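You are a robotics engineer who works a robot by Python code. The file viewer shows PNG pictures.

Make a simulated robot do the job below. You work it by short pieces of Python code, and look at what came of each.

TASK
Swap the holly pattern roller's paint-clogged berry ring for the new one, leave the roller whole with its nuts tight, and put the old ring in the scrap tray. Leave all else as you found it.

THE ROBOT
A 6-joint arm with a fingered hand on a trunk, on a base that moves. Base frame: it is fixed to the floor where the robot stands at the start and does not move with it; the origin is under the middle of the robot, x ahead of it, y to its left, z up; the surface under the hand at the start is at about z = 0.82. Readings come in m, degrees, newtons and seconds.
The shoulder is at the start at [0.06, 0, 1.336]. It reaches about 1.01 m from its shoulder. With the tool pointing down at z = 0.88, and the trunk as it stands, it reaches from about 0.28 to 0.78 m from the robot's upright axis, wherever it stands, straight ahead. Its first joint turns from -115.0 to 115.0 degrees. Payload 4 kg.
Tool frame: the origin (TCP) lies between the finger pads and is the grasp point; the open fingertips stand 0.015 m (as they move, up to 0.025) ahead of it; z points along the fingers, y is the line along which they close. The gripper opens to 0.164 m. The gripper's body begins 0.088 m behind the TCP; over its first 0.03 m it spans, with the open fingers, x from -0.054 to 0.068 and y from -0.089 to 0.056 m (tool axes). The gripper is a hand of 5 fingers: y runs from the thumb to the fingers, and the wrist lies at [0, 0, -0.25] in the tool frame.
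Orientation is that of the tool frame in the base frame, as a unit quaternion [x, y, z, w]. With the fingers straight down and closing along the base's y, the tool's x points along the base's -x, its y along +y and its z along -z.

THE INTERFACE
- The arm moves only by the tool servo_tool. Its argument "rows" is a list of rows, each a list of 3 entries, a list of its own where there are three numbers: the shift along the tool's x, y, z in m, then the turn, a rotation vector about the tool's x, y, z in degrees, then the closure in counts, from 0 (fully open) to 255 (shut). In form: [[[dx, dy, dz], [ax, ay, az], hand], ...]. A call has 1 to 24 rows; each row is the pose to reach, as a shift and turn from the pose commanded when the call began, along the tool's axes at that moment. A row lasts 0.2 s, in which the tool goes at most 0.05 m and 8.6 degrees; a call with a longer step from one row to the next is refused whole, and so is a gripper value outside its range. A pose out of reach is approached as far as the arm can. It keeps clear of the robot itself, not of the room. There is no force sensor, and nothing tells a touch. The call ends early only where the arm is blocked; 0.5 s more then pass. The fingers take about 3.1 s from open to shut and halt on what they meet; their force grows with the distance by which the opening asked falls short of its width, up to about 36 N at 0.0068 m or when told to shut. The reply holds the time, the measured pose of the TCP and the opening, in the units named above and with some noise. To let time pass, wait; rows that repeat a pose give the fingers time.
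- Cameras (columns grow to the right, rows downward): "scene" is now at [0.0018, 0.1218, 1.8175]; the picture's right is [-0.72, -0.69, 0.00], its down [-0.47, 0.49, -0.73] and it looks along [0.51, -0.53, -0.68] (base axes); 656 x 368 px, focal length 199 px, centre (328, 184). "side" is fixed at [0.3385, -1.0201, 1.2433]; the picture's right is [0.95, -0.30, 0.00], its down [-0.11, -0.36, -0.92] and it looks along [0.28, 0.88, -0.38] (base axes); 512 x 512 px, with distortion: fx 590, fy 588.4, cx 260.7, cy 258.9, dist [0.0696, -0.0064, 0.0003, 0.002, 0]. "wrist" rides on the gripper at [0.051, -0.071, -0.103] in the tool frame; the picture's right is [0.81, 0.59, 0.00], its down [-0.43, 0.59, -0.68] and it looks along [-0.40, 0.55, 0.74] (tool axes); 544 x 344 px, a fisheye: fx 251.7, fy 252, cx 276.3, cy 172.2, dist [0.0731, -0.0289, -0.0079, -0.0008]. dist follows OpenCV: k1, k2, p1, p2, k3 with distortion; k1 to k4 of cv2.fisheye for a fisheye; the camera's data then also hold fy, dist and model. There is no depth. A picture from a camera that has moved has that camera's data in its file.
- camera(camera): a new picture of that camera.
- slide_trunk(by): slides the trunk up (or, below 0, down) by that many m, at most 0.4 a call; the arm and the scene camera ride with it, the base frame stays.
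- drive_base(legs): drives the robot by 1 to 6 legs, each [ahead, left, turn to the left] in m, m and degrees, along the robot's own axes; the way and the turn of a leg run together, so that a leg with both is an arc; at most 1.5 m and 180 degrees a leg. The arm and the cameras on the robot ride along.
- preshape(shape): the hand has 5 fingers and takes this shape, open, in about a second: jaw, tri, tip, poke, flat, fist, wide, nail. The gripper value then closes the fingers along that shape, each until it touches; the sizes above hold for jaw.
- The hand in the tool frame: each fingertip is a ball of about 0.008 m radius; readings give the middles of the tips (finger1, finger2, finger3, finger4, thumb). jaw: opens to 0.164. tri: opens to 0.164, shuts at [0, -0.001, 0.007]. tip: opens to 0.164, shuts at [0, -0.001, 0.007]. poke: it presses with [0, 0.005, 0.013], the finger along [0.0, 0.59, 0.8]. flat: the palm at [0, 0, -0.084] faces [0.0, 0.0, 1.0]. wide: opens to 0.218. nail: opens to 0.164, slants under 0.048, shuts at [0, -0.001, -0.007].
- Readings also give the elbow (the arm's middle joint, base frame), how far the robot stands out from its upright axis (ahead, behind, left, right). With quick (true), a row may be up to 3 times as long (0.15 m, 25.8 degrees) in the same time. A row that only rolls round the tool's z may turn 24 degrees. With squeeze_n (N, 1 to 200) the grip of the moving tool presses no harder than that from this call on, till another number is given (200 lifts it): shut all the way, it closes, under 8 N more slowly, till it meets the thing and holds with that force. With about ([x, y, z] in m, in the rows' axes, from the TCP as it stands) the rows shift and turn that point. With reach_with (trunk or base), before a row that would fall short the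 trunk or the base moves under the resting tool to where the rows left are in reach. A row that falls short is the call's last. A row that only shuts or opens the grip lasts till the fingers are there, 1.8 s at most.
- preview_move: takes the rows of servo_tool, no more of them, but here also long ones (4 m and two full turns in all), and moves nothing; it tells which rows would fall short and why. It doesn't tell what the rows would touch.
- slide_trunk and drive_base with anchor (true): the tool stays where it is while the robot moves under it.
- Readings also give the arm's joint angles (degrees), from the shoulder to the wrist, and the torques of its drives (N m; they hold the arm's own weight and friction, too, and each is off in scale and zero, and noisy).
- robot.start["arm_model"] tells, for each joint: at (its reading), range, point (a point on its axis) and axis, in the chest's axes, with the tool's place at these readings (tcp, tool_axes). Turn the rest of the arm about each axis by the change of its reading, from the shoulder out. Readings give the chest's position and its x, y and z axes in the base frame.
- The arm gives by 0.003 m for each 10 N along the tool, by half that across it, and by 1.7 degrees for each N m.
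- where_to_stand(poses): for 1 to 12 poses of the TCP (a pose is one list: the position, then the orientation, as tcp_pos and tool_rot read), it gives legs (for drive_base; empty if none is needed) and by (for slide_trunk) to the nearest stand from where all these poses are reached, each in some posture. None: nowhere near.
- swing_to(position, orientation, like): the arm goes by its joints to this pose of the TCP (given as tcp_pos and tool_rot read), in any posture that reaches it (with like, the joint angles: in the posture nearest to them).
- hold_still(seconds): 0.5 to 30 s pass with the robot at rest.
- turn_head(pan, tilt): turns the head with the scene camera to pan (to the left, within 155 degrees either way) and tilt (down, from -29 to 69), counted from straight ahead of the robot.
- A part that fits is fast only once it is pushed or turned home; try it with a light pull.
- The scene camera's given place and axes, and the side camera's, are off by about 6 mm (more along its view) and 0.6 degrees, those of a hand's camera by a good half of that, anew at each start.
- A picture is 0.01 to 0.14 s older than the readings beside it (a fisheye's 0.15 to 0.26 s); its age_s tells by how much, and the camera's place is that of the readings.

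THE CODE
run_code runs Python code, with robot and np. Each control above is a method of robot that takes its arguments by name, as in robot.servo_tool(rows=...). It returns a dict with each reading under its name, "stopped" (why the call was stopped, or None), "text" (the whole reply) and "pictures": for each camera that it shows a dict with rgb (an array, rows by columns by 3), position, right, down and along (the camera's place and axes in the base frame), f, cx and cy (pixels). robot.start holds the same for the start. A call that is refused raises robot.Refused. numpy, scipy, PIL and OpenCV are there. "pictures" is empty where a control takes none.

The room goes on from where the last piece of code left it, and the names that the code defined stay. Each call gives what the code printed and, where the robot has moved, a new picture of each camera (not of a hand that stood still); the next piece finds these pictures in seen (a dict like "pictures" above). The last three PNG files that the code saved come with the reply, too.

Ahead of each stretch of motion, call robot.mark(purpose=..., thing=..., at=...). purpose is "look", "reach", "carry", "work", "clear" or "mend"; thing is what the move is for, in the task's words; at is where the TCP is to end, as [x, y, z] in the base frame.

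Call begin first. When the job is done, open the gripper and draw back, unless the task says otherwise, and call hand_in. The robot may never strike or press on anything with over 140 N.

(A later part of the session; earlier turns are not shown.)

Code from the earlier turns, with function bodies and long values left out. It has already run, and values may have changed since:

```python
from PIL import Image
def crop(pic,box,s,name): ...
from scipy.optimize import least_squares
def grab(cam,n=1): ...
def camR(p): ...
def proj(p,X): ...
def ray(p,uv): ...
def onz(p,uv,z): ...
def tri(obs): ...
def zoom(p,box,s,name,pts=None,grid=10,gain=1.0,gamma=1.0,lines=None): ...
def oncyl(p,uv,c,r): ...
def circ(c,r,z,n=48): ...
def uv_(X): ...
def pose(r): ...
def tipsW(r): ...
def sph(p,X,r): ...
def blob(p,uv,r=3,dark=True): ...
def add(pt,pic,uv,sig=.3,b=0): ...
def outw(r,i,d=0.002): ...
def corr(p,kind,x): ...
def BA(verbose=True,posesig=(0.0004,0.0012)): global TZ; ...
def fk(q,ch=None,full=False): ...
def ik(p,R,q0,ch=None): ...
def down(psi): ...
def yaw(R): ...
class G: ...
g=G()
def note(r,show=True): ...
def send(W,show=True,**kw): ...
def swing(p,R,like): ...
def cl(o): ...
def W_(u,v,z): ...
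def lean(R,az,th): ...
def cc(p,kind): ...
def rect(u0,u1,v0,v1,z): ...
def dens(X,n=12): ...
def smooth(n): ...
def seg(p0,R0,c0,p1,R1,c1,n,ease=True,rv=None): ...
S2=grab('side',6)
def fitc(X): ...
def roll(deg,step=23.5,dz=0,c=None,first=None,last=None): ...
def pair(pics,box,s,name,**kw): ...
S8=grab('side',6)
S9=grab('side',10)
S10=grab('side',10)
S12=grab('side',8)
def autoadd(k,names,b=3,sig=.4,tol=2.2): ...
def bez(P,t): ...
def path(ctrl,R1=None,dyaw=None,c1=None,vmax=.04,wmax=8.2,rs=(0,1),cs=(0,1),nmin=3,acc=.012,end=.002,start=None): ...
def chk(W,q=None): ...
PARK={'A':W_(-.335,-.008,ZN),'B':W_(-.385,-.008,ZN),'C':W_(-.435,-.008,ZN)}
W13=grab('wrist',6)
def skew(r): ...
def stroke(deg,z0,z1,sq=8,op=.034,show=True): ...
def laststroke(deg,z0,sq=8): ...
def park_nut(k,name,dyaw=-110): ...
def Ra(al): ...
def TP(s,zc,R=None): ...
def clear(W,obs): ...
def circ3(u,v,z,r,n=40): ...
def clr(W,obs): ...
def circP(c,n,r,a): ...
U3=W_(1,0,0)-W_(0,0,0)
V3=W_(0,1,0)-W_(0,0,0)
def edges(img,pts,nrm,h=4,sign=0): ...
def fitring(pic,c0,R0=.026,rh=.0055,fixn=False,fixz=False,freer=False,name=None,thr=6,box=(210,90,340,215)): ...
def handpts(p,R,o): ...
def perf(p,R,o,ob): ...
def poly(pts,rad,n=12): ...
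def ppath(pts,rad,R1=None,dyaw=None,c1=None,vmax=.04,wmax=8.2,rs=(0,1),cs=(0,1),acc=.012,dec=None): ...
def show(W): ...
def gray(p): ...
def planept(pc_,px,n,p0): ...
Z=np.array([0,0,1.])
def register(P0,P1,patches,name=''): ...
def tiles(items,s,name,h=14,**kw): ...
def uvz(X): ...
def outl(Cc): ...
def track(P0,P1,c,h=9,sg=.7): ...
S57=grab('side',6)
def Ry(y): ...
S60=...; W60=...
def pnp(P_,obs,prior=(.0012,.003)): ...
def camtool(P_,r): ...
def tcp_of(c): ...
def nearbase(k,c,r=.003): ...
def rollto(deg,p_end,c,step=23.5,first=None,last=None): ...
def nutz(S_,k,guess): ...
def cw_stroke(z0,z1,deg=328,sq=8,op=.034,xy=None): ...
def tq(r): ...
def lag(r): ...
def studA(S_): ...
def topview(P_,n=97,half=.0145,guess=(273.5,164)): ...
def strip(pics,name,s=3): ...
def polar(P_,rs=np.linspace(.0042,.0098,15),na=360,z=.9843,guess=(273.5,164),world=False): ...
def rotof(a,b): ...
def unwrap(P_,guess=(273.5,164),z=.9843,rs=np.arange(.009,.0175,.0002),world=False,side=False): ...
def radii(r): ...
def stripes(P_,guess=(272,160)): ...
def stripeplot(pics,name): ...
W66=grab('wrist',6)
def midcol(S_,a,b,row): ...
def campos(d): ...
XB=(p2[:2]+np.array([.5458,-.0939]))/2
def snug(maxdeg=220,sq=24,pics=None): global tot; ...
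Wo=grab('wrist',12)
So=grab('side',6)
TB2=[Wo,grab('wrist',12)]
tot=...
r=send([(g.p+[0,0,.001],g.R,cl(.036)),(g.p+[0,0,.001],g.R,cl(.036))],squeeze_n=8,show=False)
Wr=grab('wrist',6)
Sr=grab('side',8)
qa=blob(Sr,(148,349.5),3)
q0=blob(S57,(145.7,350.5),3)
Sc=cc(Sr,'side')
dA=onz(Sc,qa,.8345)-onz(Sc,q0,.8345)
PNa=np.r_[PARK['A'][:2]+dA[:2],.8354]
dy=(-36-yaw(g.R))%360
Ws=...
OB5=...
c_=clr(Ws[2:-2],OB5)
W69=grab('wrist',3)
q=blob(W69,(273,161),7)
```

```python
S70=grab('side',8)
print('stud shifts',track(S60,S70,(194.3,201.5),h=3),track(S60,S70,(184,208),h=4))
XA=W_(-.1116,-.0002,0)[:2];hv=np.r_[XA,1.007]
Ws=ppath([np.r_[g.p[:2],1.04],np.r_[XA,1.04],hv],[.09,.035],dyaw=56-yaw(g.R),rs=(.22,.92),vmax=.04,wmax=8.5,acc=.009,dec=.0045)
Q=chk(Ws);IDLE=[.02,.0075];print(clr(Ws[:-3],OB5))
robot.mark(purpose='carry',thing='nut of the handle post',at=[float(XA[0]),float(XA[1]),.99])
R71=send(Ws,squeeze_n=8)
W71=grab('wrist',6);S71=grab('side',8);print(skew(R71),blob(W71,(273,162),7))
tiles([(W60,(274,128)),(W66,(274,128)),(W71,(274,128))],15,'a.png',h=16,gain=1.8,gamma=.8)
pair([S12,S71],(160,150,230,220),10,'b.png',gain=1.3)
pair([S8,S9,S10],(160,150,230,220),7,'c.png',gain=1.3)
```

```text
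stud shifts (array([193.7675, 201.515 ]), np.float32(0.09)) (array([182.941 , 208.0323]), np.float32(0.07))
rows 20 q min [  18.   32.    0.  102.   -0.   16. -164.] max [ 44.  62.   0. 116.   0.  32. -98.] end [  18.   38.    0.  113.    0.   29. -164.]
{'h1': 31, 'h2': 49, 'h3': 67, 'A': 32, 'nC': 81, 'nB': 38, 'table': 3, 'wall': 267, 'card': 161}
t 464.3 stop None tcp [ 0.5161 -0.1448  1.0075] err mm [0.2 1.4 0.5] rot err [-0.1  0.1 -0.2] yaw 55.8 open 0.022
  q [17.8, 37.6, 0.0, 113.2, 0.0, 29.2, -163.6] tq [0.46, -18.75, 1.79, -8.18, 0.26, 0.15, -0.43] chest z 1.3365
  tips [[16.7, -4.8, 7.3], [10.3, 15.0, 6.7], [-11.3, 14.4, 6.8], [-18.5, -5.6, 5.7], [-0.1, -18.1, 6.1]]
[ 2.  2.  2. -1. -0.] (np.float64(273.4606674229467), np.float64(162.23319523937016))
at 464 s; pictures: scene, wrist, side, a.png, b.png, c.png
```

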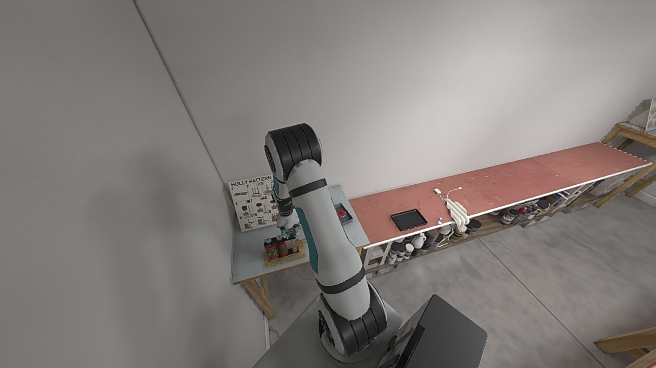

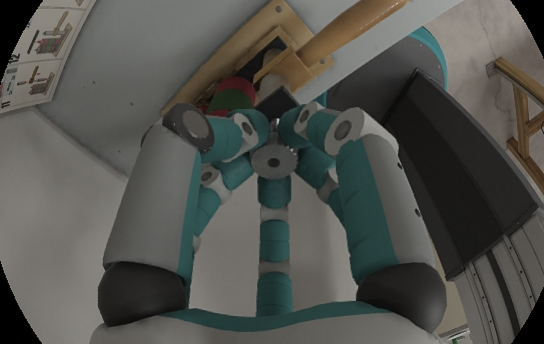

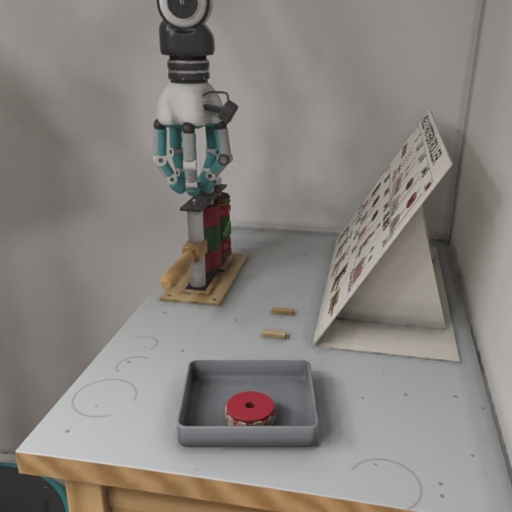

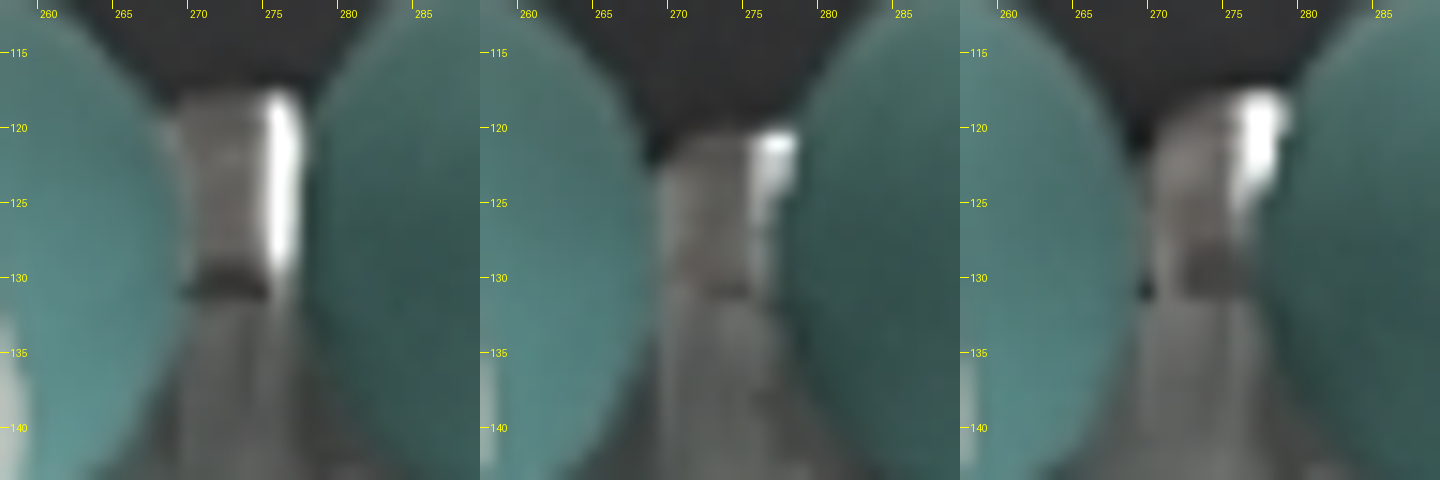

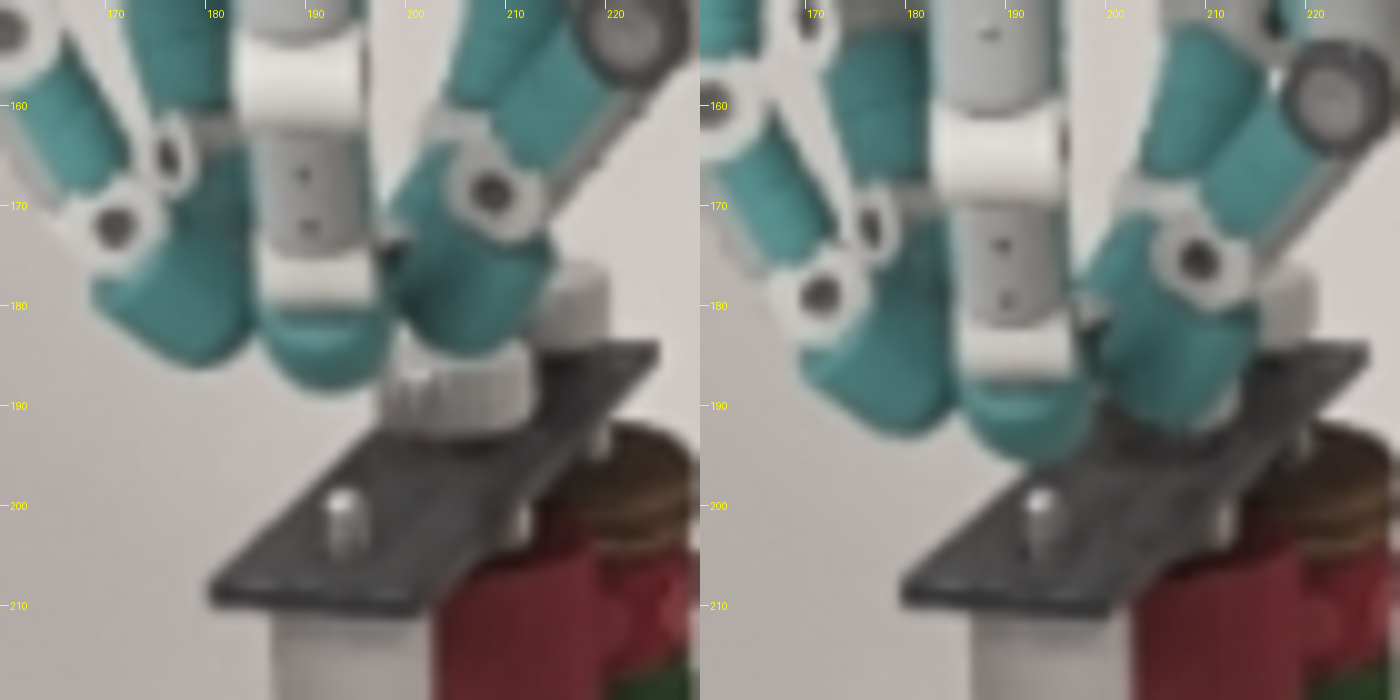

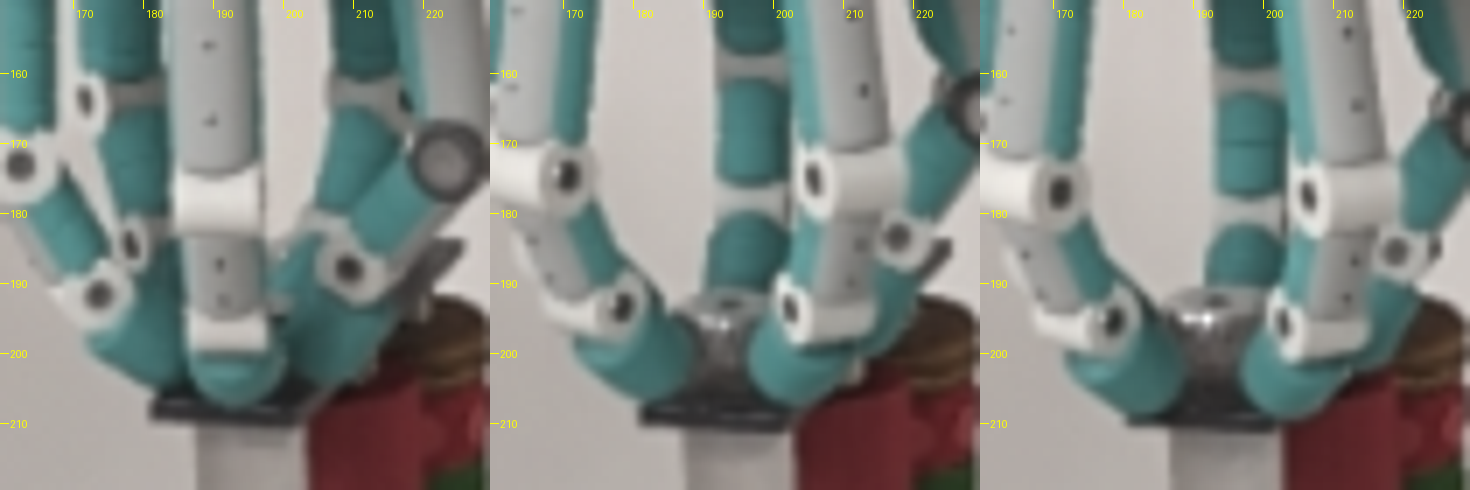

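```python
m0=midcol(S71,(171.4,179),(209.3,175.4),190);print(m0,midcol(S12,(170.9,172.2),(208.7,168.8),190))
p1=g.p-U3*.0007-V3*.0002;p1[2]=.9945
R72=send(seg(g.p,g.R,g.c,p1,g.R,g.c,4)+[(p1,g.R,g.c)],squeeze_n=8)
S72=grab('side',8);W72=grab('wrist',6);m=midcol(S72,(171.7,187.5),(209.5,183.8),190);off=(m[0]-m0[0])*1.55+.85;print(m,'lateral mm',off)
c71=cc(W71,'wrist');Xa=onz(c71,(281,87),.968);qa=track(W71,W72,(281,87),h=6);print(qa)
def campos(d): 
    q=dict(c71);q['position']=np.array(c71['position'])+d;return q
f=least_squares(lambda x:proj(campos(U3*x[0]+V3*x[1]+Z*(-.0125)),Xa)[0]-qa[0],[0,0],x_scale=1e-3);print('moved u,v mm',f.x*1000)
pair([W71,W72],(240,70,320,180),8,'a.png',gain=2)
```

```text
(np.float64(191.22020821709387), array([171.6674, 179.0472]), array([209.3748, 175.5307])) (np.float64(190.9660718993322), array([171.0545, 172.1866]), array([208.7333, 168.8249]))
t 465.4 stop None tcp [ 0.5151 -0.1466  0.996 ] err mm [-0.3  0.2  1.5] rot err [-0.1  0.1 -0.2] yaw 55.8 open 0.022
  q [17.9, 39.3, 0.0, 112.8, 0.0, 27.9, -163.8] tq [0.64, -19.86, 2.31, -7.44, 0.12, 0.06, -0.35] chest z 1.3365
  tips [[16.7, -4.8, 7.3], [10.3, 15.0, 6.7], [-11.3, 14.4, 6.8], [-18.3, -6.4, 6.8], [-0.1, -18.1, 6.1]]
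(np.float64(190.58621328202378), array([171.5568, 187.4839]), array([209.1419, 183.9019])) lateral mm -0.1326921493586426
(array([279.7494,  97.9496]), np.float32(0.11))
moved u,v mm [-1.5046  0.352 ]
at 465 s; pictures: scene, wrist, side, a.png
```

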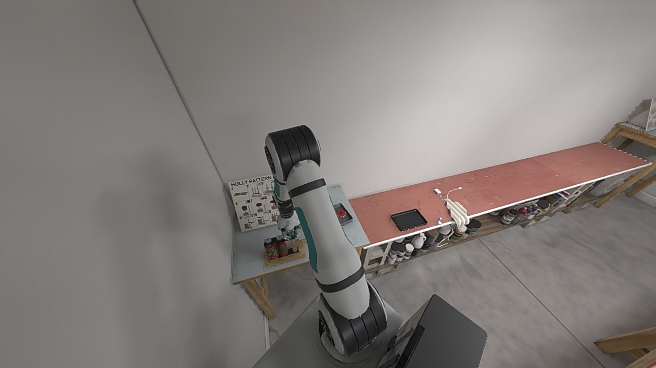

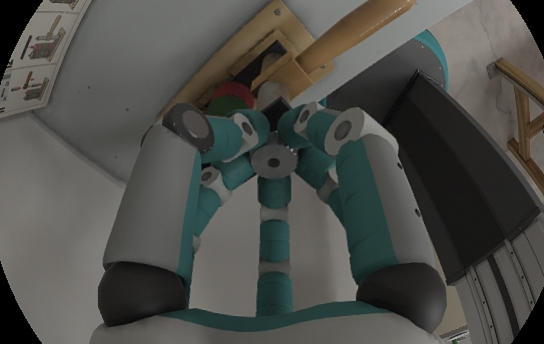

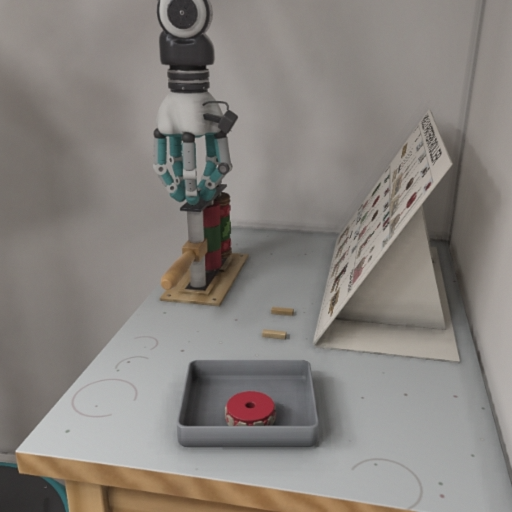

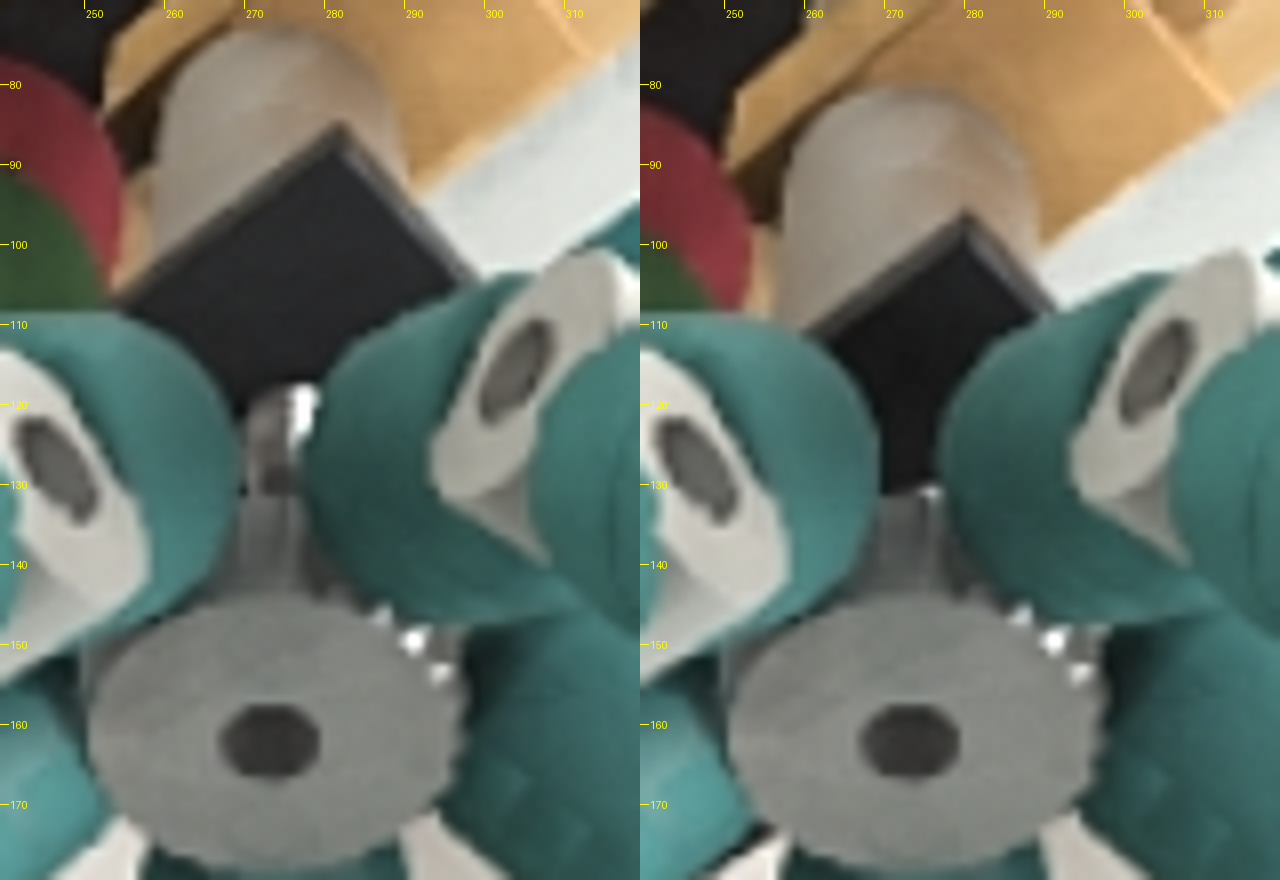

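```python
R73=send([(np.r_[p1[:2],z],g.R,255) for z in(.9932,.9917,.9902,.989,.989)],squeeze_n=8)
W73=grab('wrist',4);S73=grab('side',6);q=blob(W73,(273,162),7);print(skew(R73),q,midcol(S73,(171.9,191),(209.3,187.4),190))
XA=p1[:2]+V3[:2]*.0003
if abs(q[1]-162.3)<1.2 and abs(q[0]-273.4)<1.5 and abs(R73['tcp_pos'][2]-.989)<.002:
    robot.mark(purpose='work',thing='nut of the handle post',at=[float(XA[0]),float(XA[1]),.986])
    r=send(rollto(-328,np.r_[XA,.9872],255,first=10,last=3),squeeze_n=8);print(skew(r),radii(r))
    HS=[grab('side',6)];HWa=[grab('wrist',3)];print(np.round(blob(HWa[-1],(273,163),7),1))
    pair([S73,HS[0]],(160,160,230,230),10,'b.png',gain=1.3)
```

```text
t 466.6 stop None tcp [ 0.5146 -0.147   0.9898] err mm [-0.8 -0.2  0.8] rot err [-0.1  0.1 -0.2] yaw 55.8 open 0.0218
  q [17.9, 40.0, 0.0, 112.6, 0.0, 27.3, -163.8] tq [0.85, -19.51, 1.51, -7.98, 0.25, -0.02, -0.41] chest z 1.3365
  tips [[17.1, -6.0, 6.6], [10.8, 13.6, 6.5], [-11.3, 14.4, 6.8], [-18.5, -5.2, 7.3], [-0.1, -18.1, 6.1]]
[-1. -2.  2. -2. -0.] (np.float64(273.32660414873277), np.float64(161.96334244947397)) (np.float64(190.9098024318356), array([172.2185, 190.9985]), array([209.5101, 187.3466]))
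t 470.1 stop None tcp [ 0.5173 -0.1471  0.9881] err mm [ 1.6 -0.2  0.9] rot err [ 0.  -0.   0.1] yaw 88.1 open 0.0221
  q [17.9, 40.2, 0.0, 112.5, 0.1, 27.1, 163.9] tq [1.74, -18.54, 1.59, -7.26, 0.22, 0.06, -0.35] chest z 1.3365
  tips [[16.6, -5.2, 6.3], [11.3, 15.1, 6.0], [-11.3, 14.4, 6.8], [-17.5, -5.9, 6.9], [-0.1, -18.1, 6.1]]
[ 1. -1.  2.  1. -0.] [17.4 18.9 18.3 18.5 18.1]
[272.9 162. ]
at 470 s; pictures: scene, wrist, side, b.png
```

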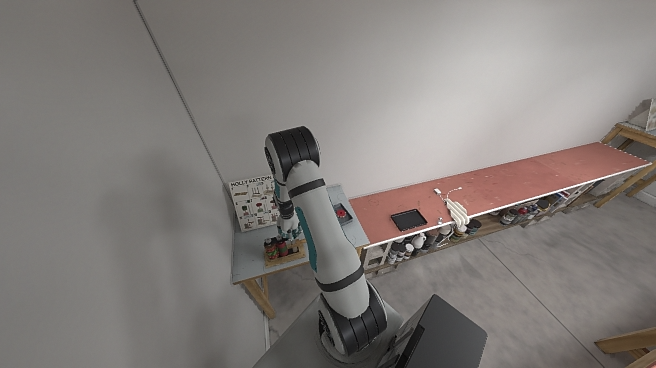

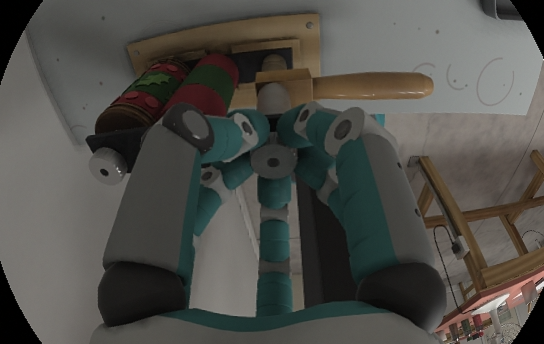

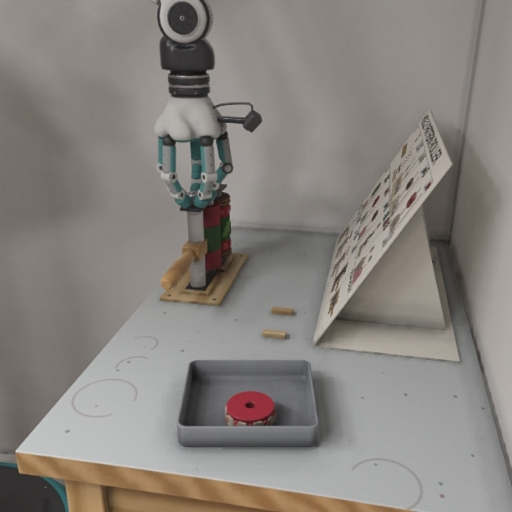

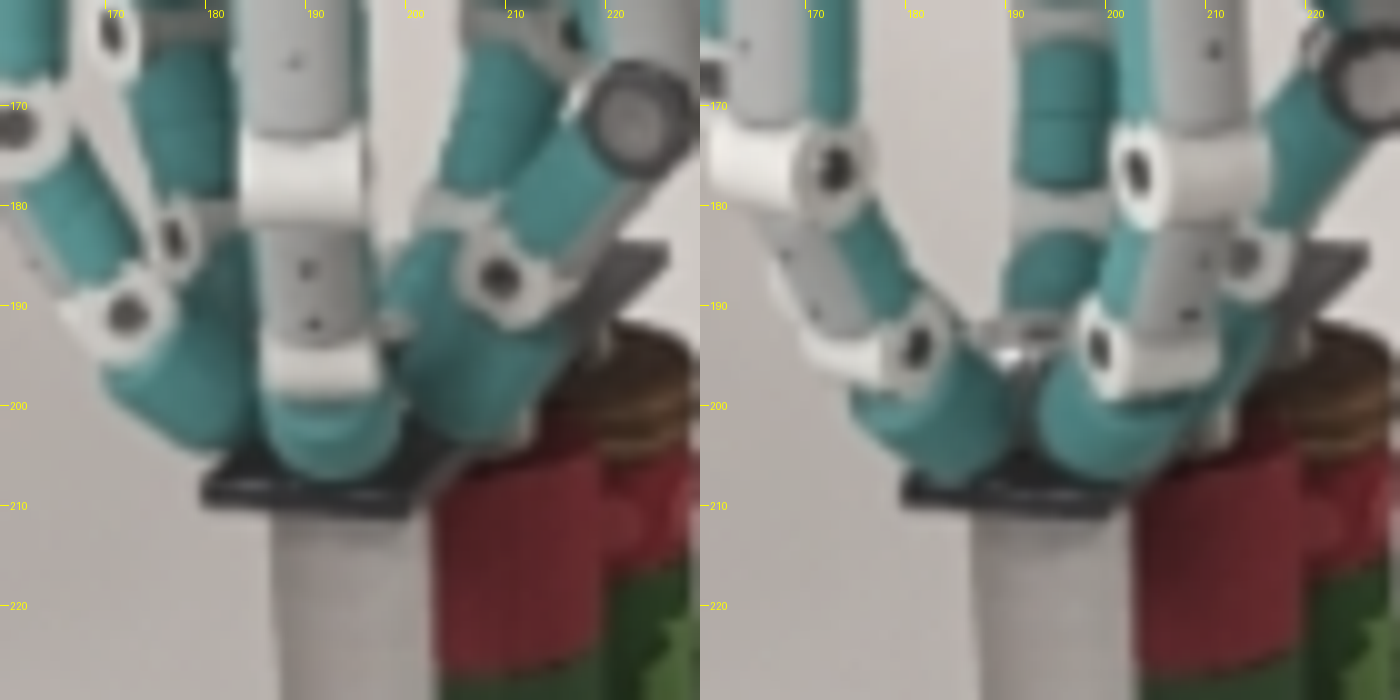

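```python
for z0,z1 in((.9874,.9865),(.9867,.9859),(.9861,.9857)):
    r=cw_stroke(z0,z1);HS.append(grab('side',6));HWa.append(grab('wrist',3));print(np.round(blob(HWa[-1],(273,163),7),1),radii(r))
    if np.abs(skew(r)).max()>8: break
tiles([(s,(193,194)) for s in HS]+[(S2,(193,194))],24,'a.png',h=9,gain=1.6)
```

```text
t 478.7 stop None tcp [ 0.5165 -0.1477  0.986 ] err mm [ 0.8 -0.8 -0.5] rot err [ 0.1 -0.1 -0.1] yaw 87.9 open 0.0192
  q [18.0, 40.4, 0.0, 112.6, 0.1, 26.9, 164.0] tq [0.79, -18.52, 1.78, -7.51, 0.07, 0.2, -0.4] chest z 1.3365
  tips [[16.3, -4.7, 6.0], [10.7, 14.6, 6.8], [-12.0, 15.5, 7.5], [-18.3, -6.0, 7.5], [-0.2, -17.3, 6.7]]
skew [ 2. -0.  2.  0. -1.]
[272.6 164.3] [17.  18.1 19.6 19.3 17.3]
t 487.5 stop None tcp [ 0.5149 -0.1477  0.9858] err mm [-0.8 -0.8 -0.1] rot err [0.2 0.1 0.1] yaw 88.1 open 0.0213
  q [18.0, 40.5, 0.0, 112.4, 0.5, 27.1, 163.5] tq [0.73, -18.88, 1.37, -7.89, 0.16, 0.41, -0.34] chest z 1.3365
  tips [[15.3, -5.5, 5.2], [9.5, 15.4, 5.4], [-12.0, 16.0, 7.1], [-17.4, -5.7, 7.6], [0.2, -17.0, 6.5]]
skew [-2.  4.  1.  0.  1.]
[272.8 163.7] [16.3 18.1 20.  18.3 17. ]
t 496.3 stop None tcp [ 0.5168 -0.1462  0.9855] err mm [ 1.1  0.7 -0.2] rot err [ 0.3 -0.   0.2] yaw 88.2 open 0.0212
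  q [18.0, 40.6, 0.0, 112.5, 0.6, 27.0, 163.3] tq [1.16, -20.92, 1.77, -7.23, 0.16, 0.24, -0.39] chest z 1.3365
  tips [[15.8, -5.0, 5.2], [10.2, 14.0, 5.9], [-10.3, 14.6, 6.0], [-15.4, -5.6, 5.6], [0.4, -17.4, 5.5]]
skew [ 0. -0. -1.  2.  1.]
[274.  162.5] [16.6 17.3 17.9 16.4 17.4]
at 496 s; pictures: scene, wrist, side, a.png
```

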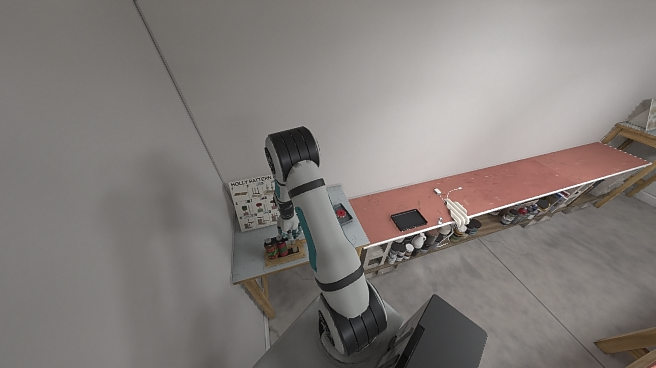

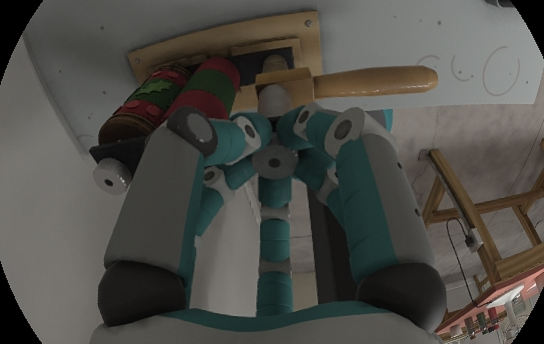

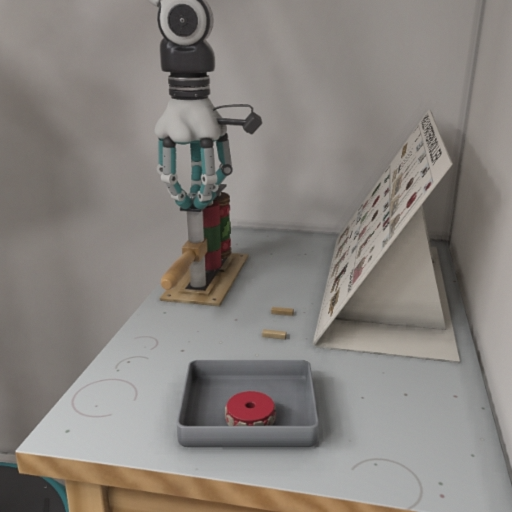

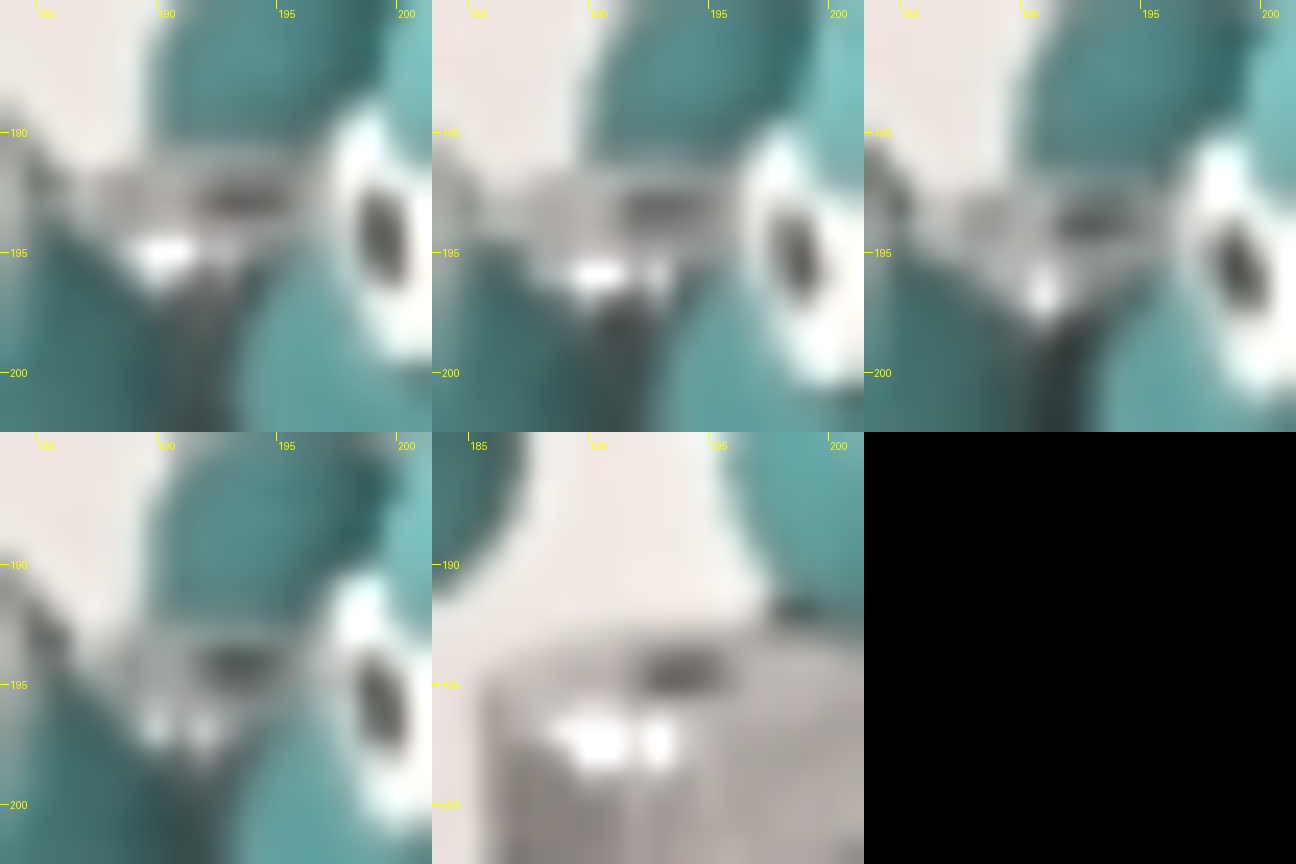

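```python
def shiftR(S_): return np.round(track(S70,S_,(187,217),h=4)[0]-[187,217],1)
send([(g.p,g.R,cl(.034))]+rollto(270,np.r_[XA,.9858],cl(.034)),show=False);print(radii(g.r),tq(g.r))
r=send([(g.p,g.R,255)]+rollto(-150,g.p,255,last=4),squeeze_n=20,show=False);tot=150;print(tq(r),radii(r),skew(r),r['opening'],r['tcp_pos'])
TA=[grab('wrist',8)];hi=0;step=14
while tot<266:
    sq=20 if hi==0 else 28
    r=send(rollto(-step,g.p,255,step=14),squeeze_n=sq,show=False);tot+=step;TA.append(grab('wrist',8));sA=shiftR(grab('side',3));T=tq(r)+.34
    print(tot,'T %.2f'%T,lag(r),radii(r),skew(r),r['opening'],r['tcp_pos'][2],r['joint torques'][1],sA,np.round(blob(TA[-1],(273,163),7),1))
    if T>.12 or skew(r).mean()<-3.5: hi+=1;step=7
    if (T>.33 and hi>=2) or hi>=6 or np.abs(skew(r)).max()>13 or r['stopped'] or abs(sA[0])>2.5 or radii(r).mean()<15.3: break
pair(TA[-4:],(240,120,310,195),5.3,'a.png',gain=2)
```

```text
[25.8 25.  25.8 26.2 24.5] -0.36
-0.34 [17.4 18.9 18.2 17.1 16.2] [-2.  2. -2.  0. -3.] 0.0218 [0.5168, -0.147, 0.9842]
164 T 0.01 -0.1 [17.4 18.9 18.2 17.1 16.2] [-2.  2. -2.  0. -3.] 0.0217 0.9842 -21.5 [ 0.9 -0.2] [275.8 162.8]
178 T 0.11 0.0 [17.6 18.9 18.8 17.1 16. ] [-8.  2.  1.  0. -3.] 0.021 0.9843 -20.82 [0.9 0.1] [275.7 162.5]
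192 T 0.18 -0.0 [17.6 18.4 18.8 17.3 16. ] [-8. -3.  1. -5. -3.] 0.0212 0.9842 -20.49 [ 0.9 -0.1] [275.8 162.3]
199 T 0.13 0.2 [17.6 18.4 17.4 15.4 15.1] [-8. -3.  8. -1. -1.] 0.0217 0.984 -21.73 [1.1 0.9] [276.8 162.6]
206 T 0.26 0.3 [17.6 18.4 17.4 15.4 15.1] [-8. -3.  8. -1. -1.] 0.0212 0.984 -21.14 [1.  0.6] [277.  162.9]
213 T 0.37 0.3 [17.6 19.3 17.7 16.2 15.1] [-8. -2.  0. -1. -1.] 0.0216 0.984 -21.49 [0.9 0.7] [276.7 163.3]
at 507 s; pictures: scene, wrist, side, a.png
```

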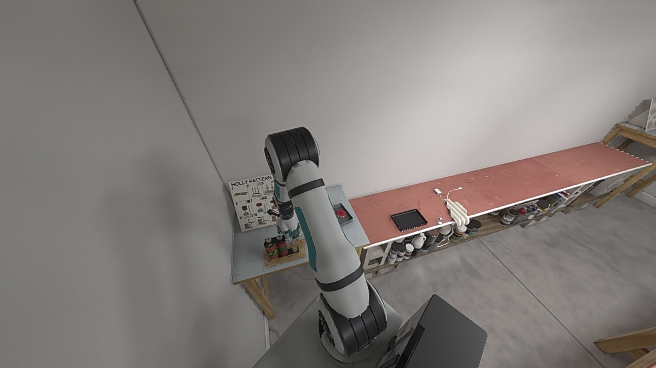

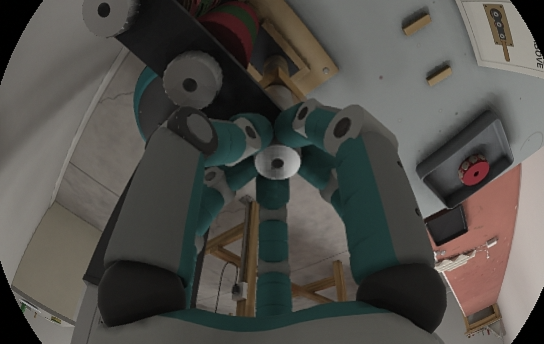

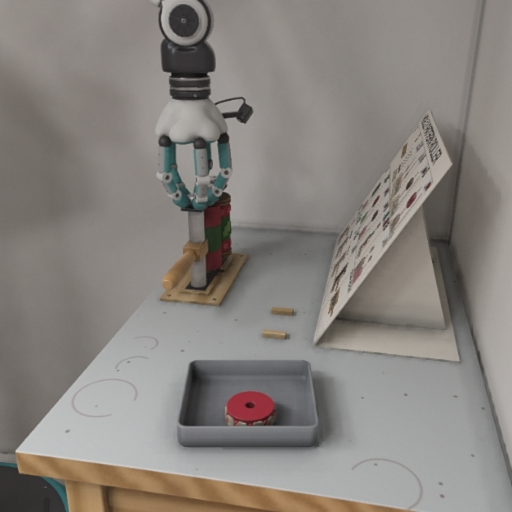

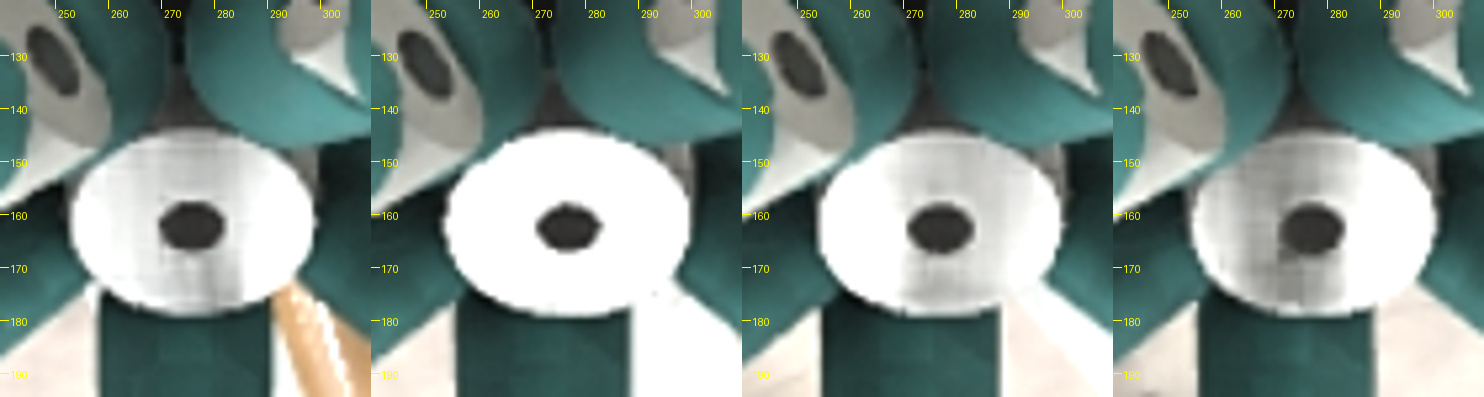

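```python
for i in range(3):
    r=send(rollto(-6,g.p,255,step=6),squeeze_n=28,show=False);tot+=6;TA.append(grab('wrist',10));sA=shiftR(grab('side',3));T=tq(r)+.34
    print(tot,'T %.2f'%T,lag(r),radii(r),skew(r),r['opening'],r['tcp_pos'][2],r['joint torques'][1],sA,np.round(blob(TA[-1],(273,163),7),1))
    if T>.6 or np.abs(skew(r)).max()>15 or r['stopped'] or abs(sA[0])>2.5 or radii(r).mean()<15.3: break
pair(TA[-4:],(240,120,310,195),5.3,'a.png',gain=2)
ims=[unwrap(p,guess=(276,163),rs=np.arange(.010,.016,.0002)) for p in TA]
im=np.vstack([np.vstack([p,np.full((2,720,3),255.)]) for p in ims]);Image.fromarray(np.clip(im*1.6,0,255).astype(np.uint8)).resize((1440,im.shape[0]*3),Image.BICUBIC).save('b.png')
```

```text
219 T 0.35 0.5 [17.6 19.3 17.7 16.2 15.1] [-8. -2.  0. -1. -1.] 0.0216 0.9839 -21.63 [0.7 1.5] [276.6 163.4]
225 T 0.36 0.7 [17.6 19.  17.1 16.2 15.1] [-8. -7.  2. -1. -1.] 0.0216 0.984 -20.93 [0.6 0.9] [277.4 162.9]
231 T 0.47 0.7 [17.6 19.  17.1 16.2 15.1] [-8. -7.  2. -1. -1.] 0.0216 0.984 -20.96 [0.4 0.5] [277.6 162.8]
at 508 s; pictures: scene, wrist, side, a.png, b.png
```

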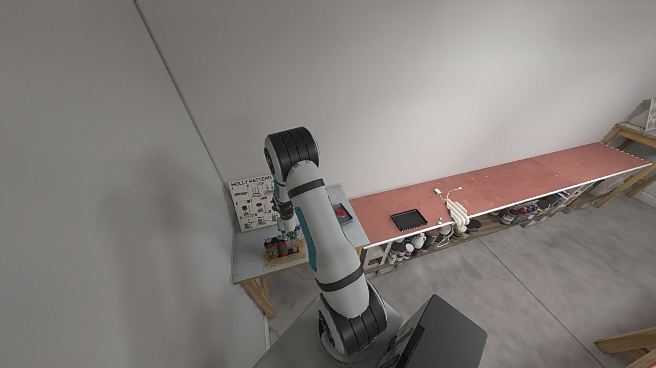

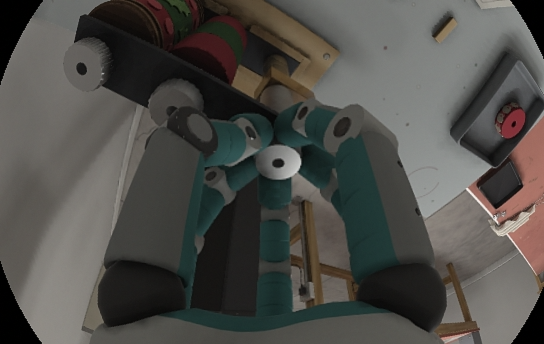

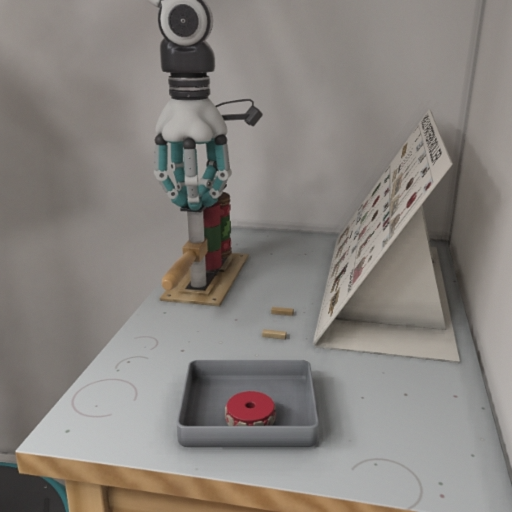

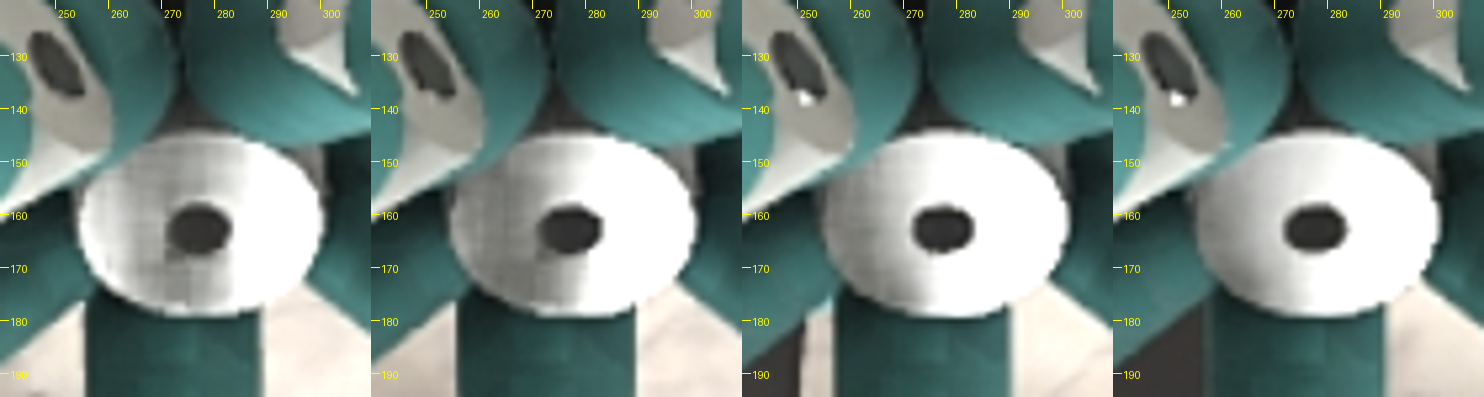

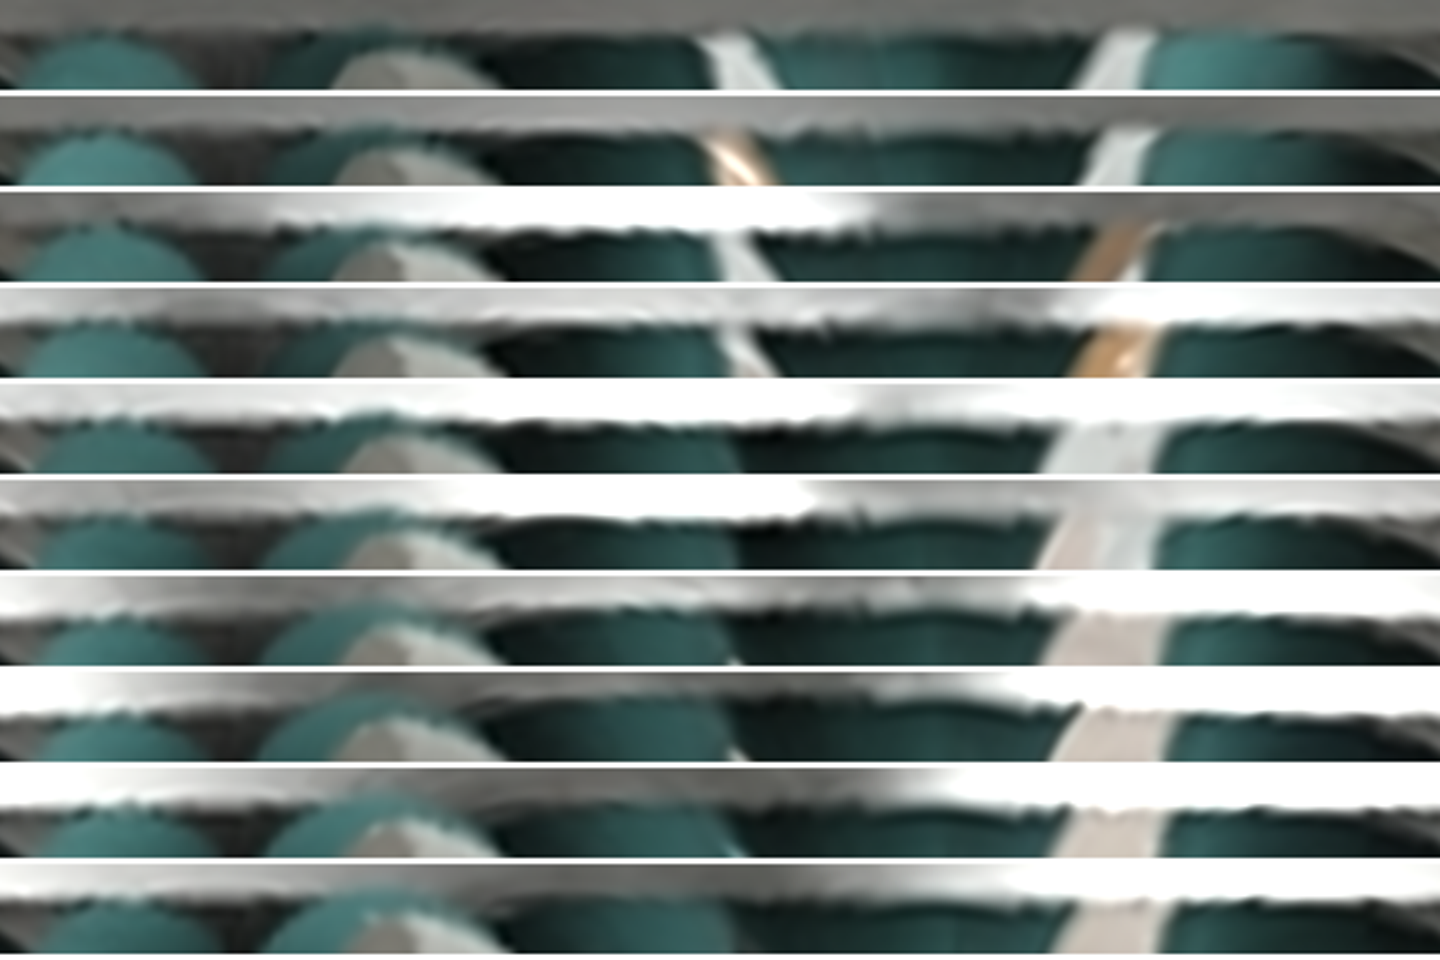

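```python
for i in range(2):
    r=send(rollto(-6,g.p,255,step=6),squeeze_n=28,show=False);tot+=6;TA.append(grab('wrist',10));sA=shiftR(grab('side',3));T=tq(r)+.34
    print(tot,'T %.2f'%T,lag(r),radii(r),skew(r),r['opening'],r['tcp_pos'][2],r['joint torques'],r['joint angles'][6],sA,np.round(blob(TA[-1],(276,163),7),1))
    if T>.58 or np.abs(skew(r)).max()>15 or r['stopped'] or abs(sA[0])>2.5 or radii(r).mean()<15.3: break
pair(TA[-4:],(240,120,310,195),5.3,'a.png',gain=1.6)
```

```text
237 T 0.45 0.7 [18.9 19.  18.9 16.2 15.1] [10. -7. -2. -1. -1.] 0.0216 0.984 [3.6, -21.49, 1.42, -7.83, 0.05, 0.18, 0.11] 131.1 [0.4 0.4] [277.6 162.6]
243 T 0.57 1.0 [18.9 19.  18.9 16.2 15.1] [10. -7. -2. -1. -1.] 0.0215 0.9839 [3.93, -21.63, 1.35, -7.78, 0.1, 0.25, 0.23] 136.9 [0.3 0. ] [277.5 162.4]
at 510 s; pictures: scene, wrist, side, a.png
```

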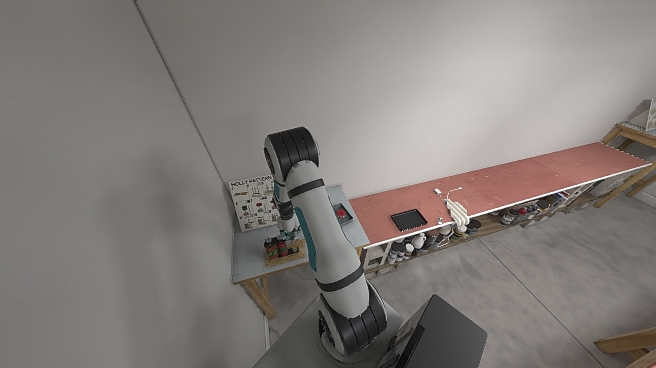

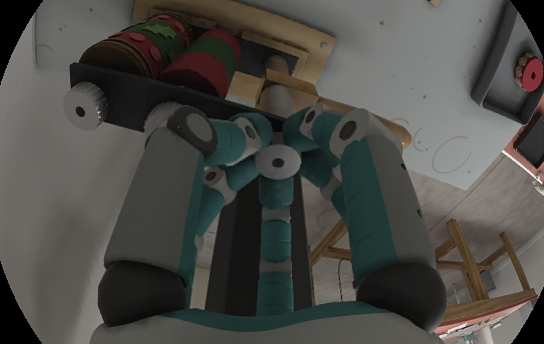

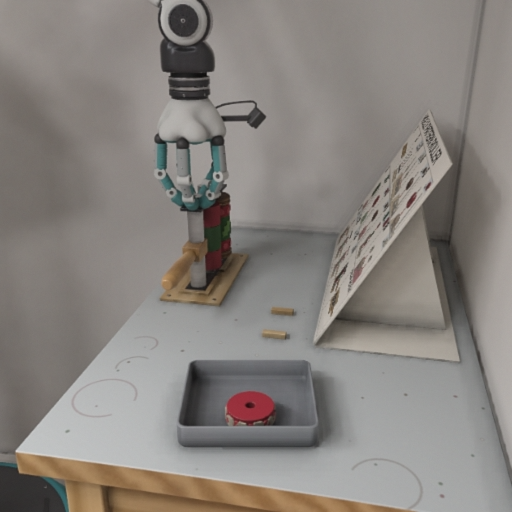

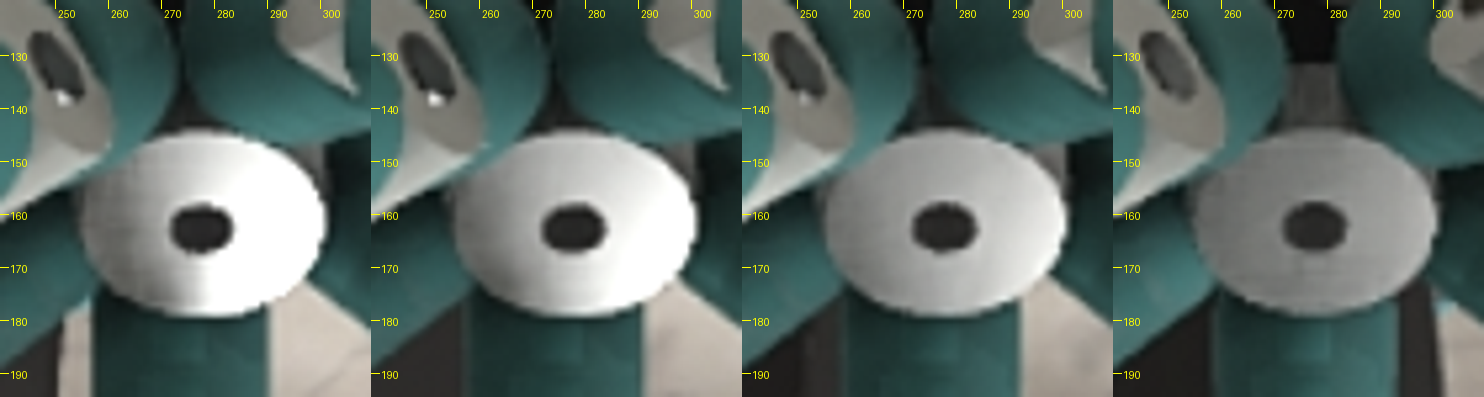

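```python
def release(thing):
    robot.mark(purpose='clear',thing=thing,at=[float(g.p[0]),float(g.p[1]),1.012])
    r=send([(g.p+[0,0,.0005],g.R,cl(.035)),(g.p+[0,0,.0005],g.R,cl(.035))],squeeze_n=8,show=False)
    print('open',radii(r),skew(r),r['opening'],r['tcp_pos']);return r
def hop(xy,dyaw,thing,z=.9853):
    Ws=ppath([np.r_[g.p[:2],1.018],np.r_[xy,1.018],np.r_[xy,z]],[.014,.014],dyaw=dyaw,rs=(.15,.85),vmax=.02,wmax=8.5,acc=.008,dec=.004)
    robot.mark(purpose='reach',thing=thing,at=[float(xy[0]),float(xy[1]),z]);return Ws
r=release('nut of the handle post')
Wr=grab('wrist',4);Sr=grab('side',6);print(blob(Wr,(274,161),7),shiftR(Sr))
if radii(r).min()>23:
    Ws=hop(XB,45,'nut of the inker rod');show(Ws)
    r=send(Ws);Wo=grab('wrist',6);print(blob(Wo,(273,162),7),radii(r))
    pair([Wr,Wo],(205,80,345,220),5,'a.png',gain=1.5)
```

```text
open [25.9 25.6 26.2 26.2 25.2] [ 1. -1. -0. -1. -1.] 0.036 [0.5144, -0.148, 0.9877]
(np.float64(271.4039891288725), np.float64(158.17030235323324)) [0.6 0.3]
[-0.1123 -0.0001] 0.9904 115 201
[-0.1123 -0.0001] 1.0014 115 201
[-0.1087 -0.0001] 1.0146 122 201
[-0.0956 -0.0001] 1.018 130 201
[-0.0816 -0.    ] 1.018 137 201
[-0.0677 -0.    ] 1.018 145 201
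[-0.0547  0.    ] 1.0142 153 201
[-0.0514  0.    ] 1.0025 160 201
[-0.0514  0.    ] 0.9933 160 201
[-0.0514  0.    ] 0.9876 160 201
[-0.0514  0.    ] 0.9853 160 201
t 513.5 stop None tcp [ 0.5465 -0.0932  0.985 ] err mm [ 0.7  0.8 -0.3] rot err [0.  0.1 0.1] yaw 160.1 open 0.0358
  q [11.0, 42.1, 0.0, 109.2, 0.0, 28.7, 98.9] tq [0.28, -19.87, 1.65, -8.01, 0.27, -0.02, -0.25] chest z 1.337
  tips [[24.7, -7.7, 7.7], [15.4, 20.5, 5.8], [-15.3, 21.3, 6.2], [-25.0, -7.7, 6.5], [-0.5, -25.2, 5.7]]
(np.float64(275.1041584621963), np.float64(160.79893518437336)) [25.9 25.6 26.2 26.2 25.2]
at 514 s; pictures: scene, wrist, side, a.png
```

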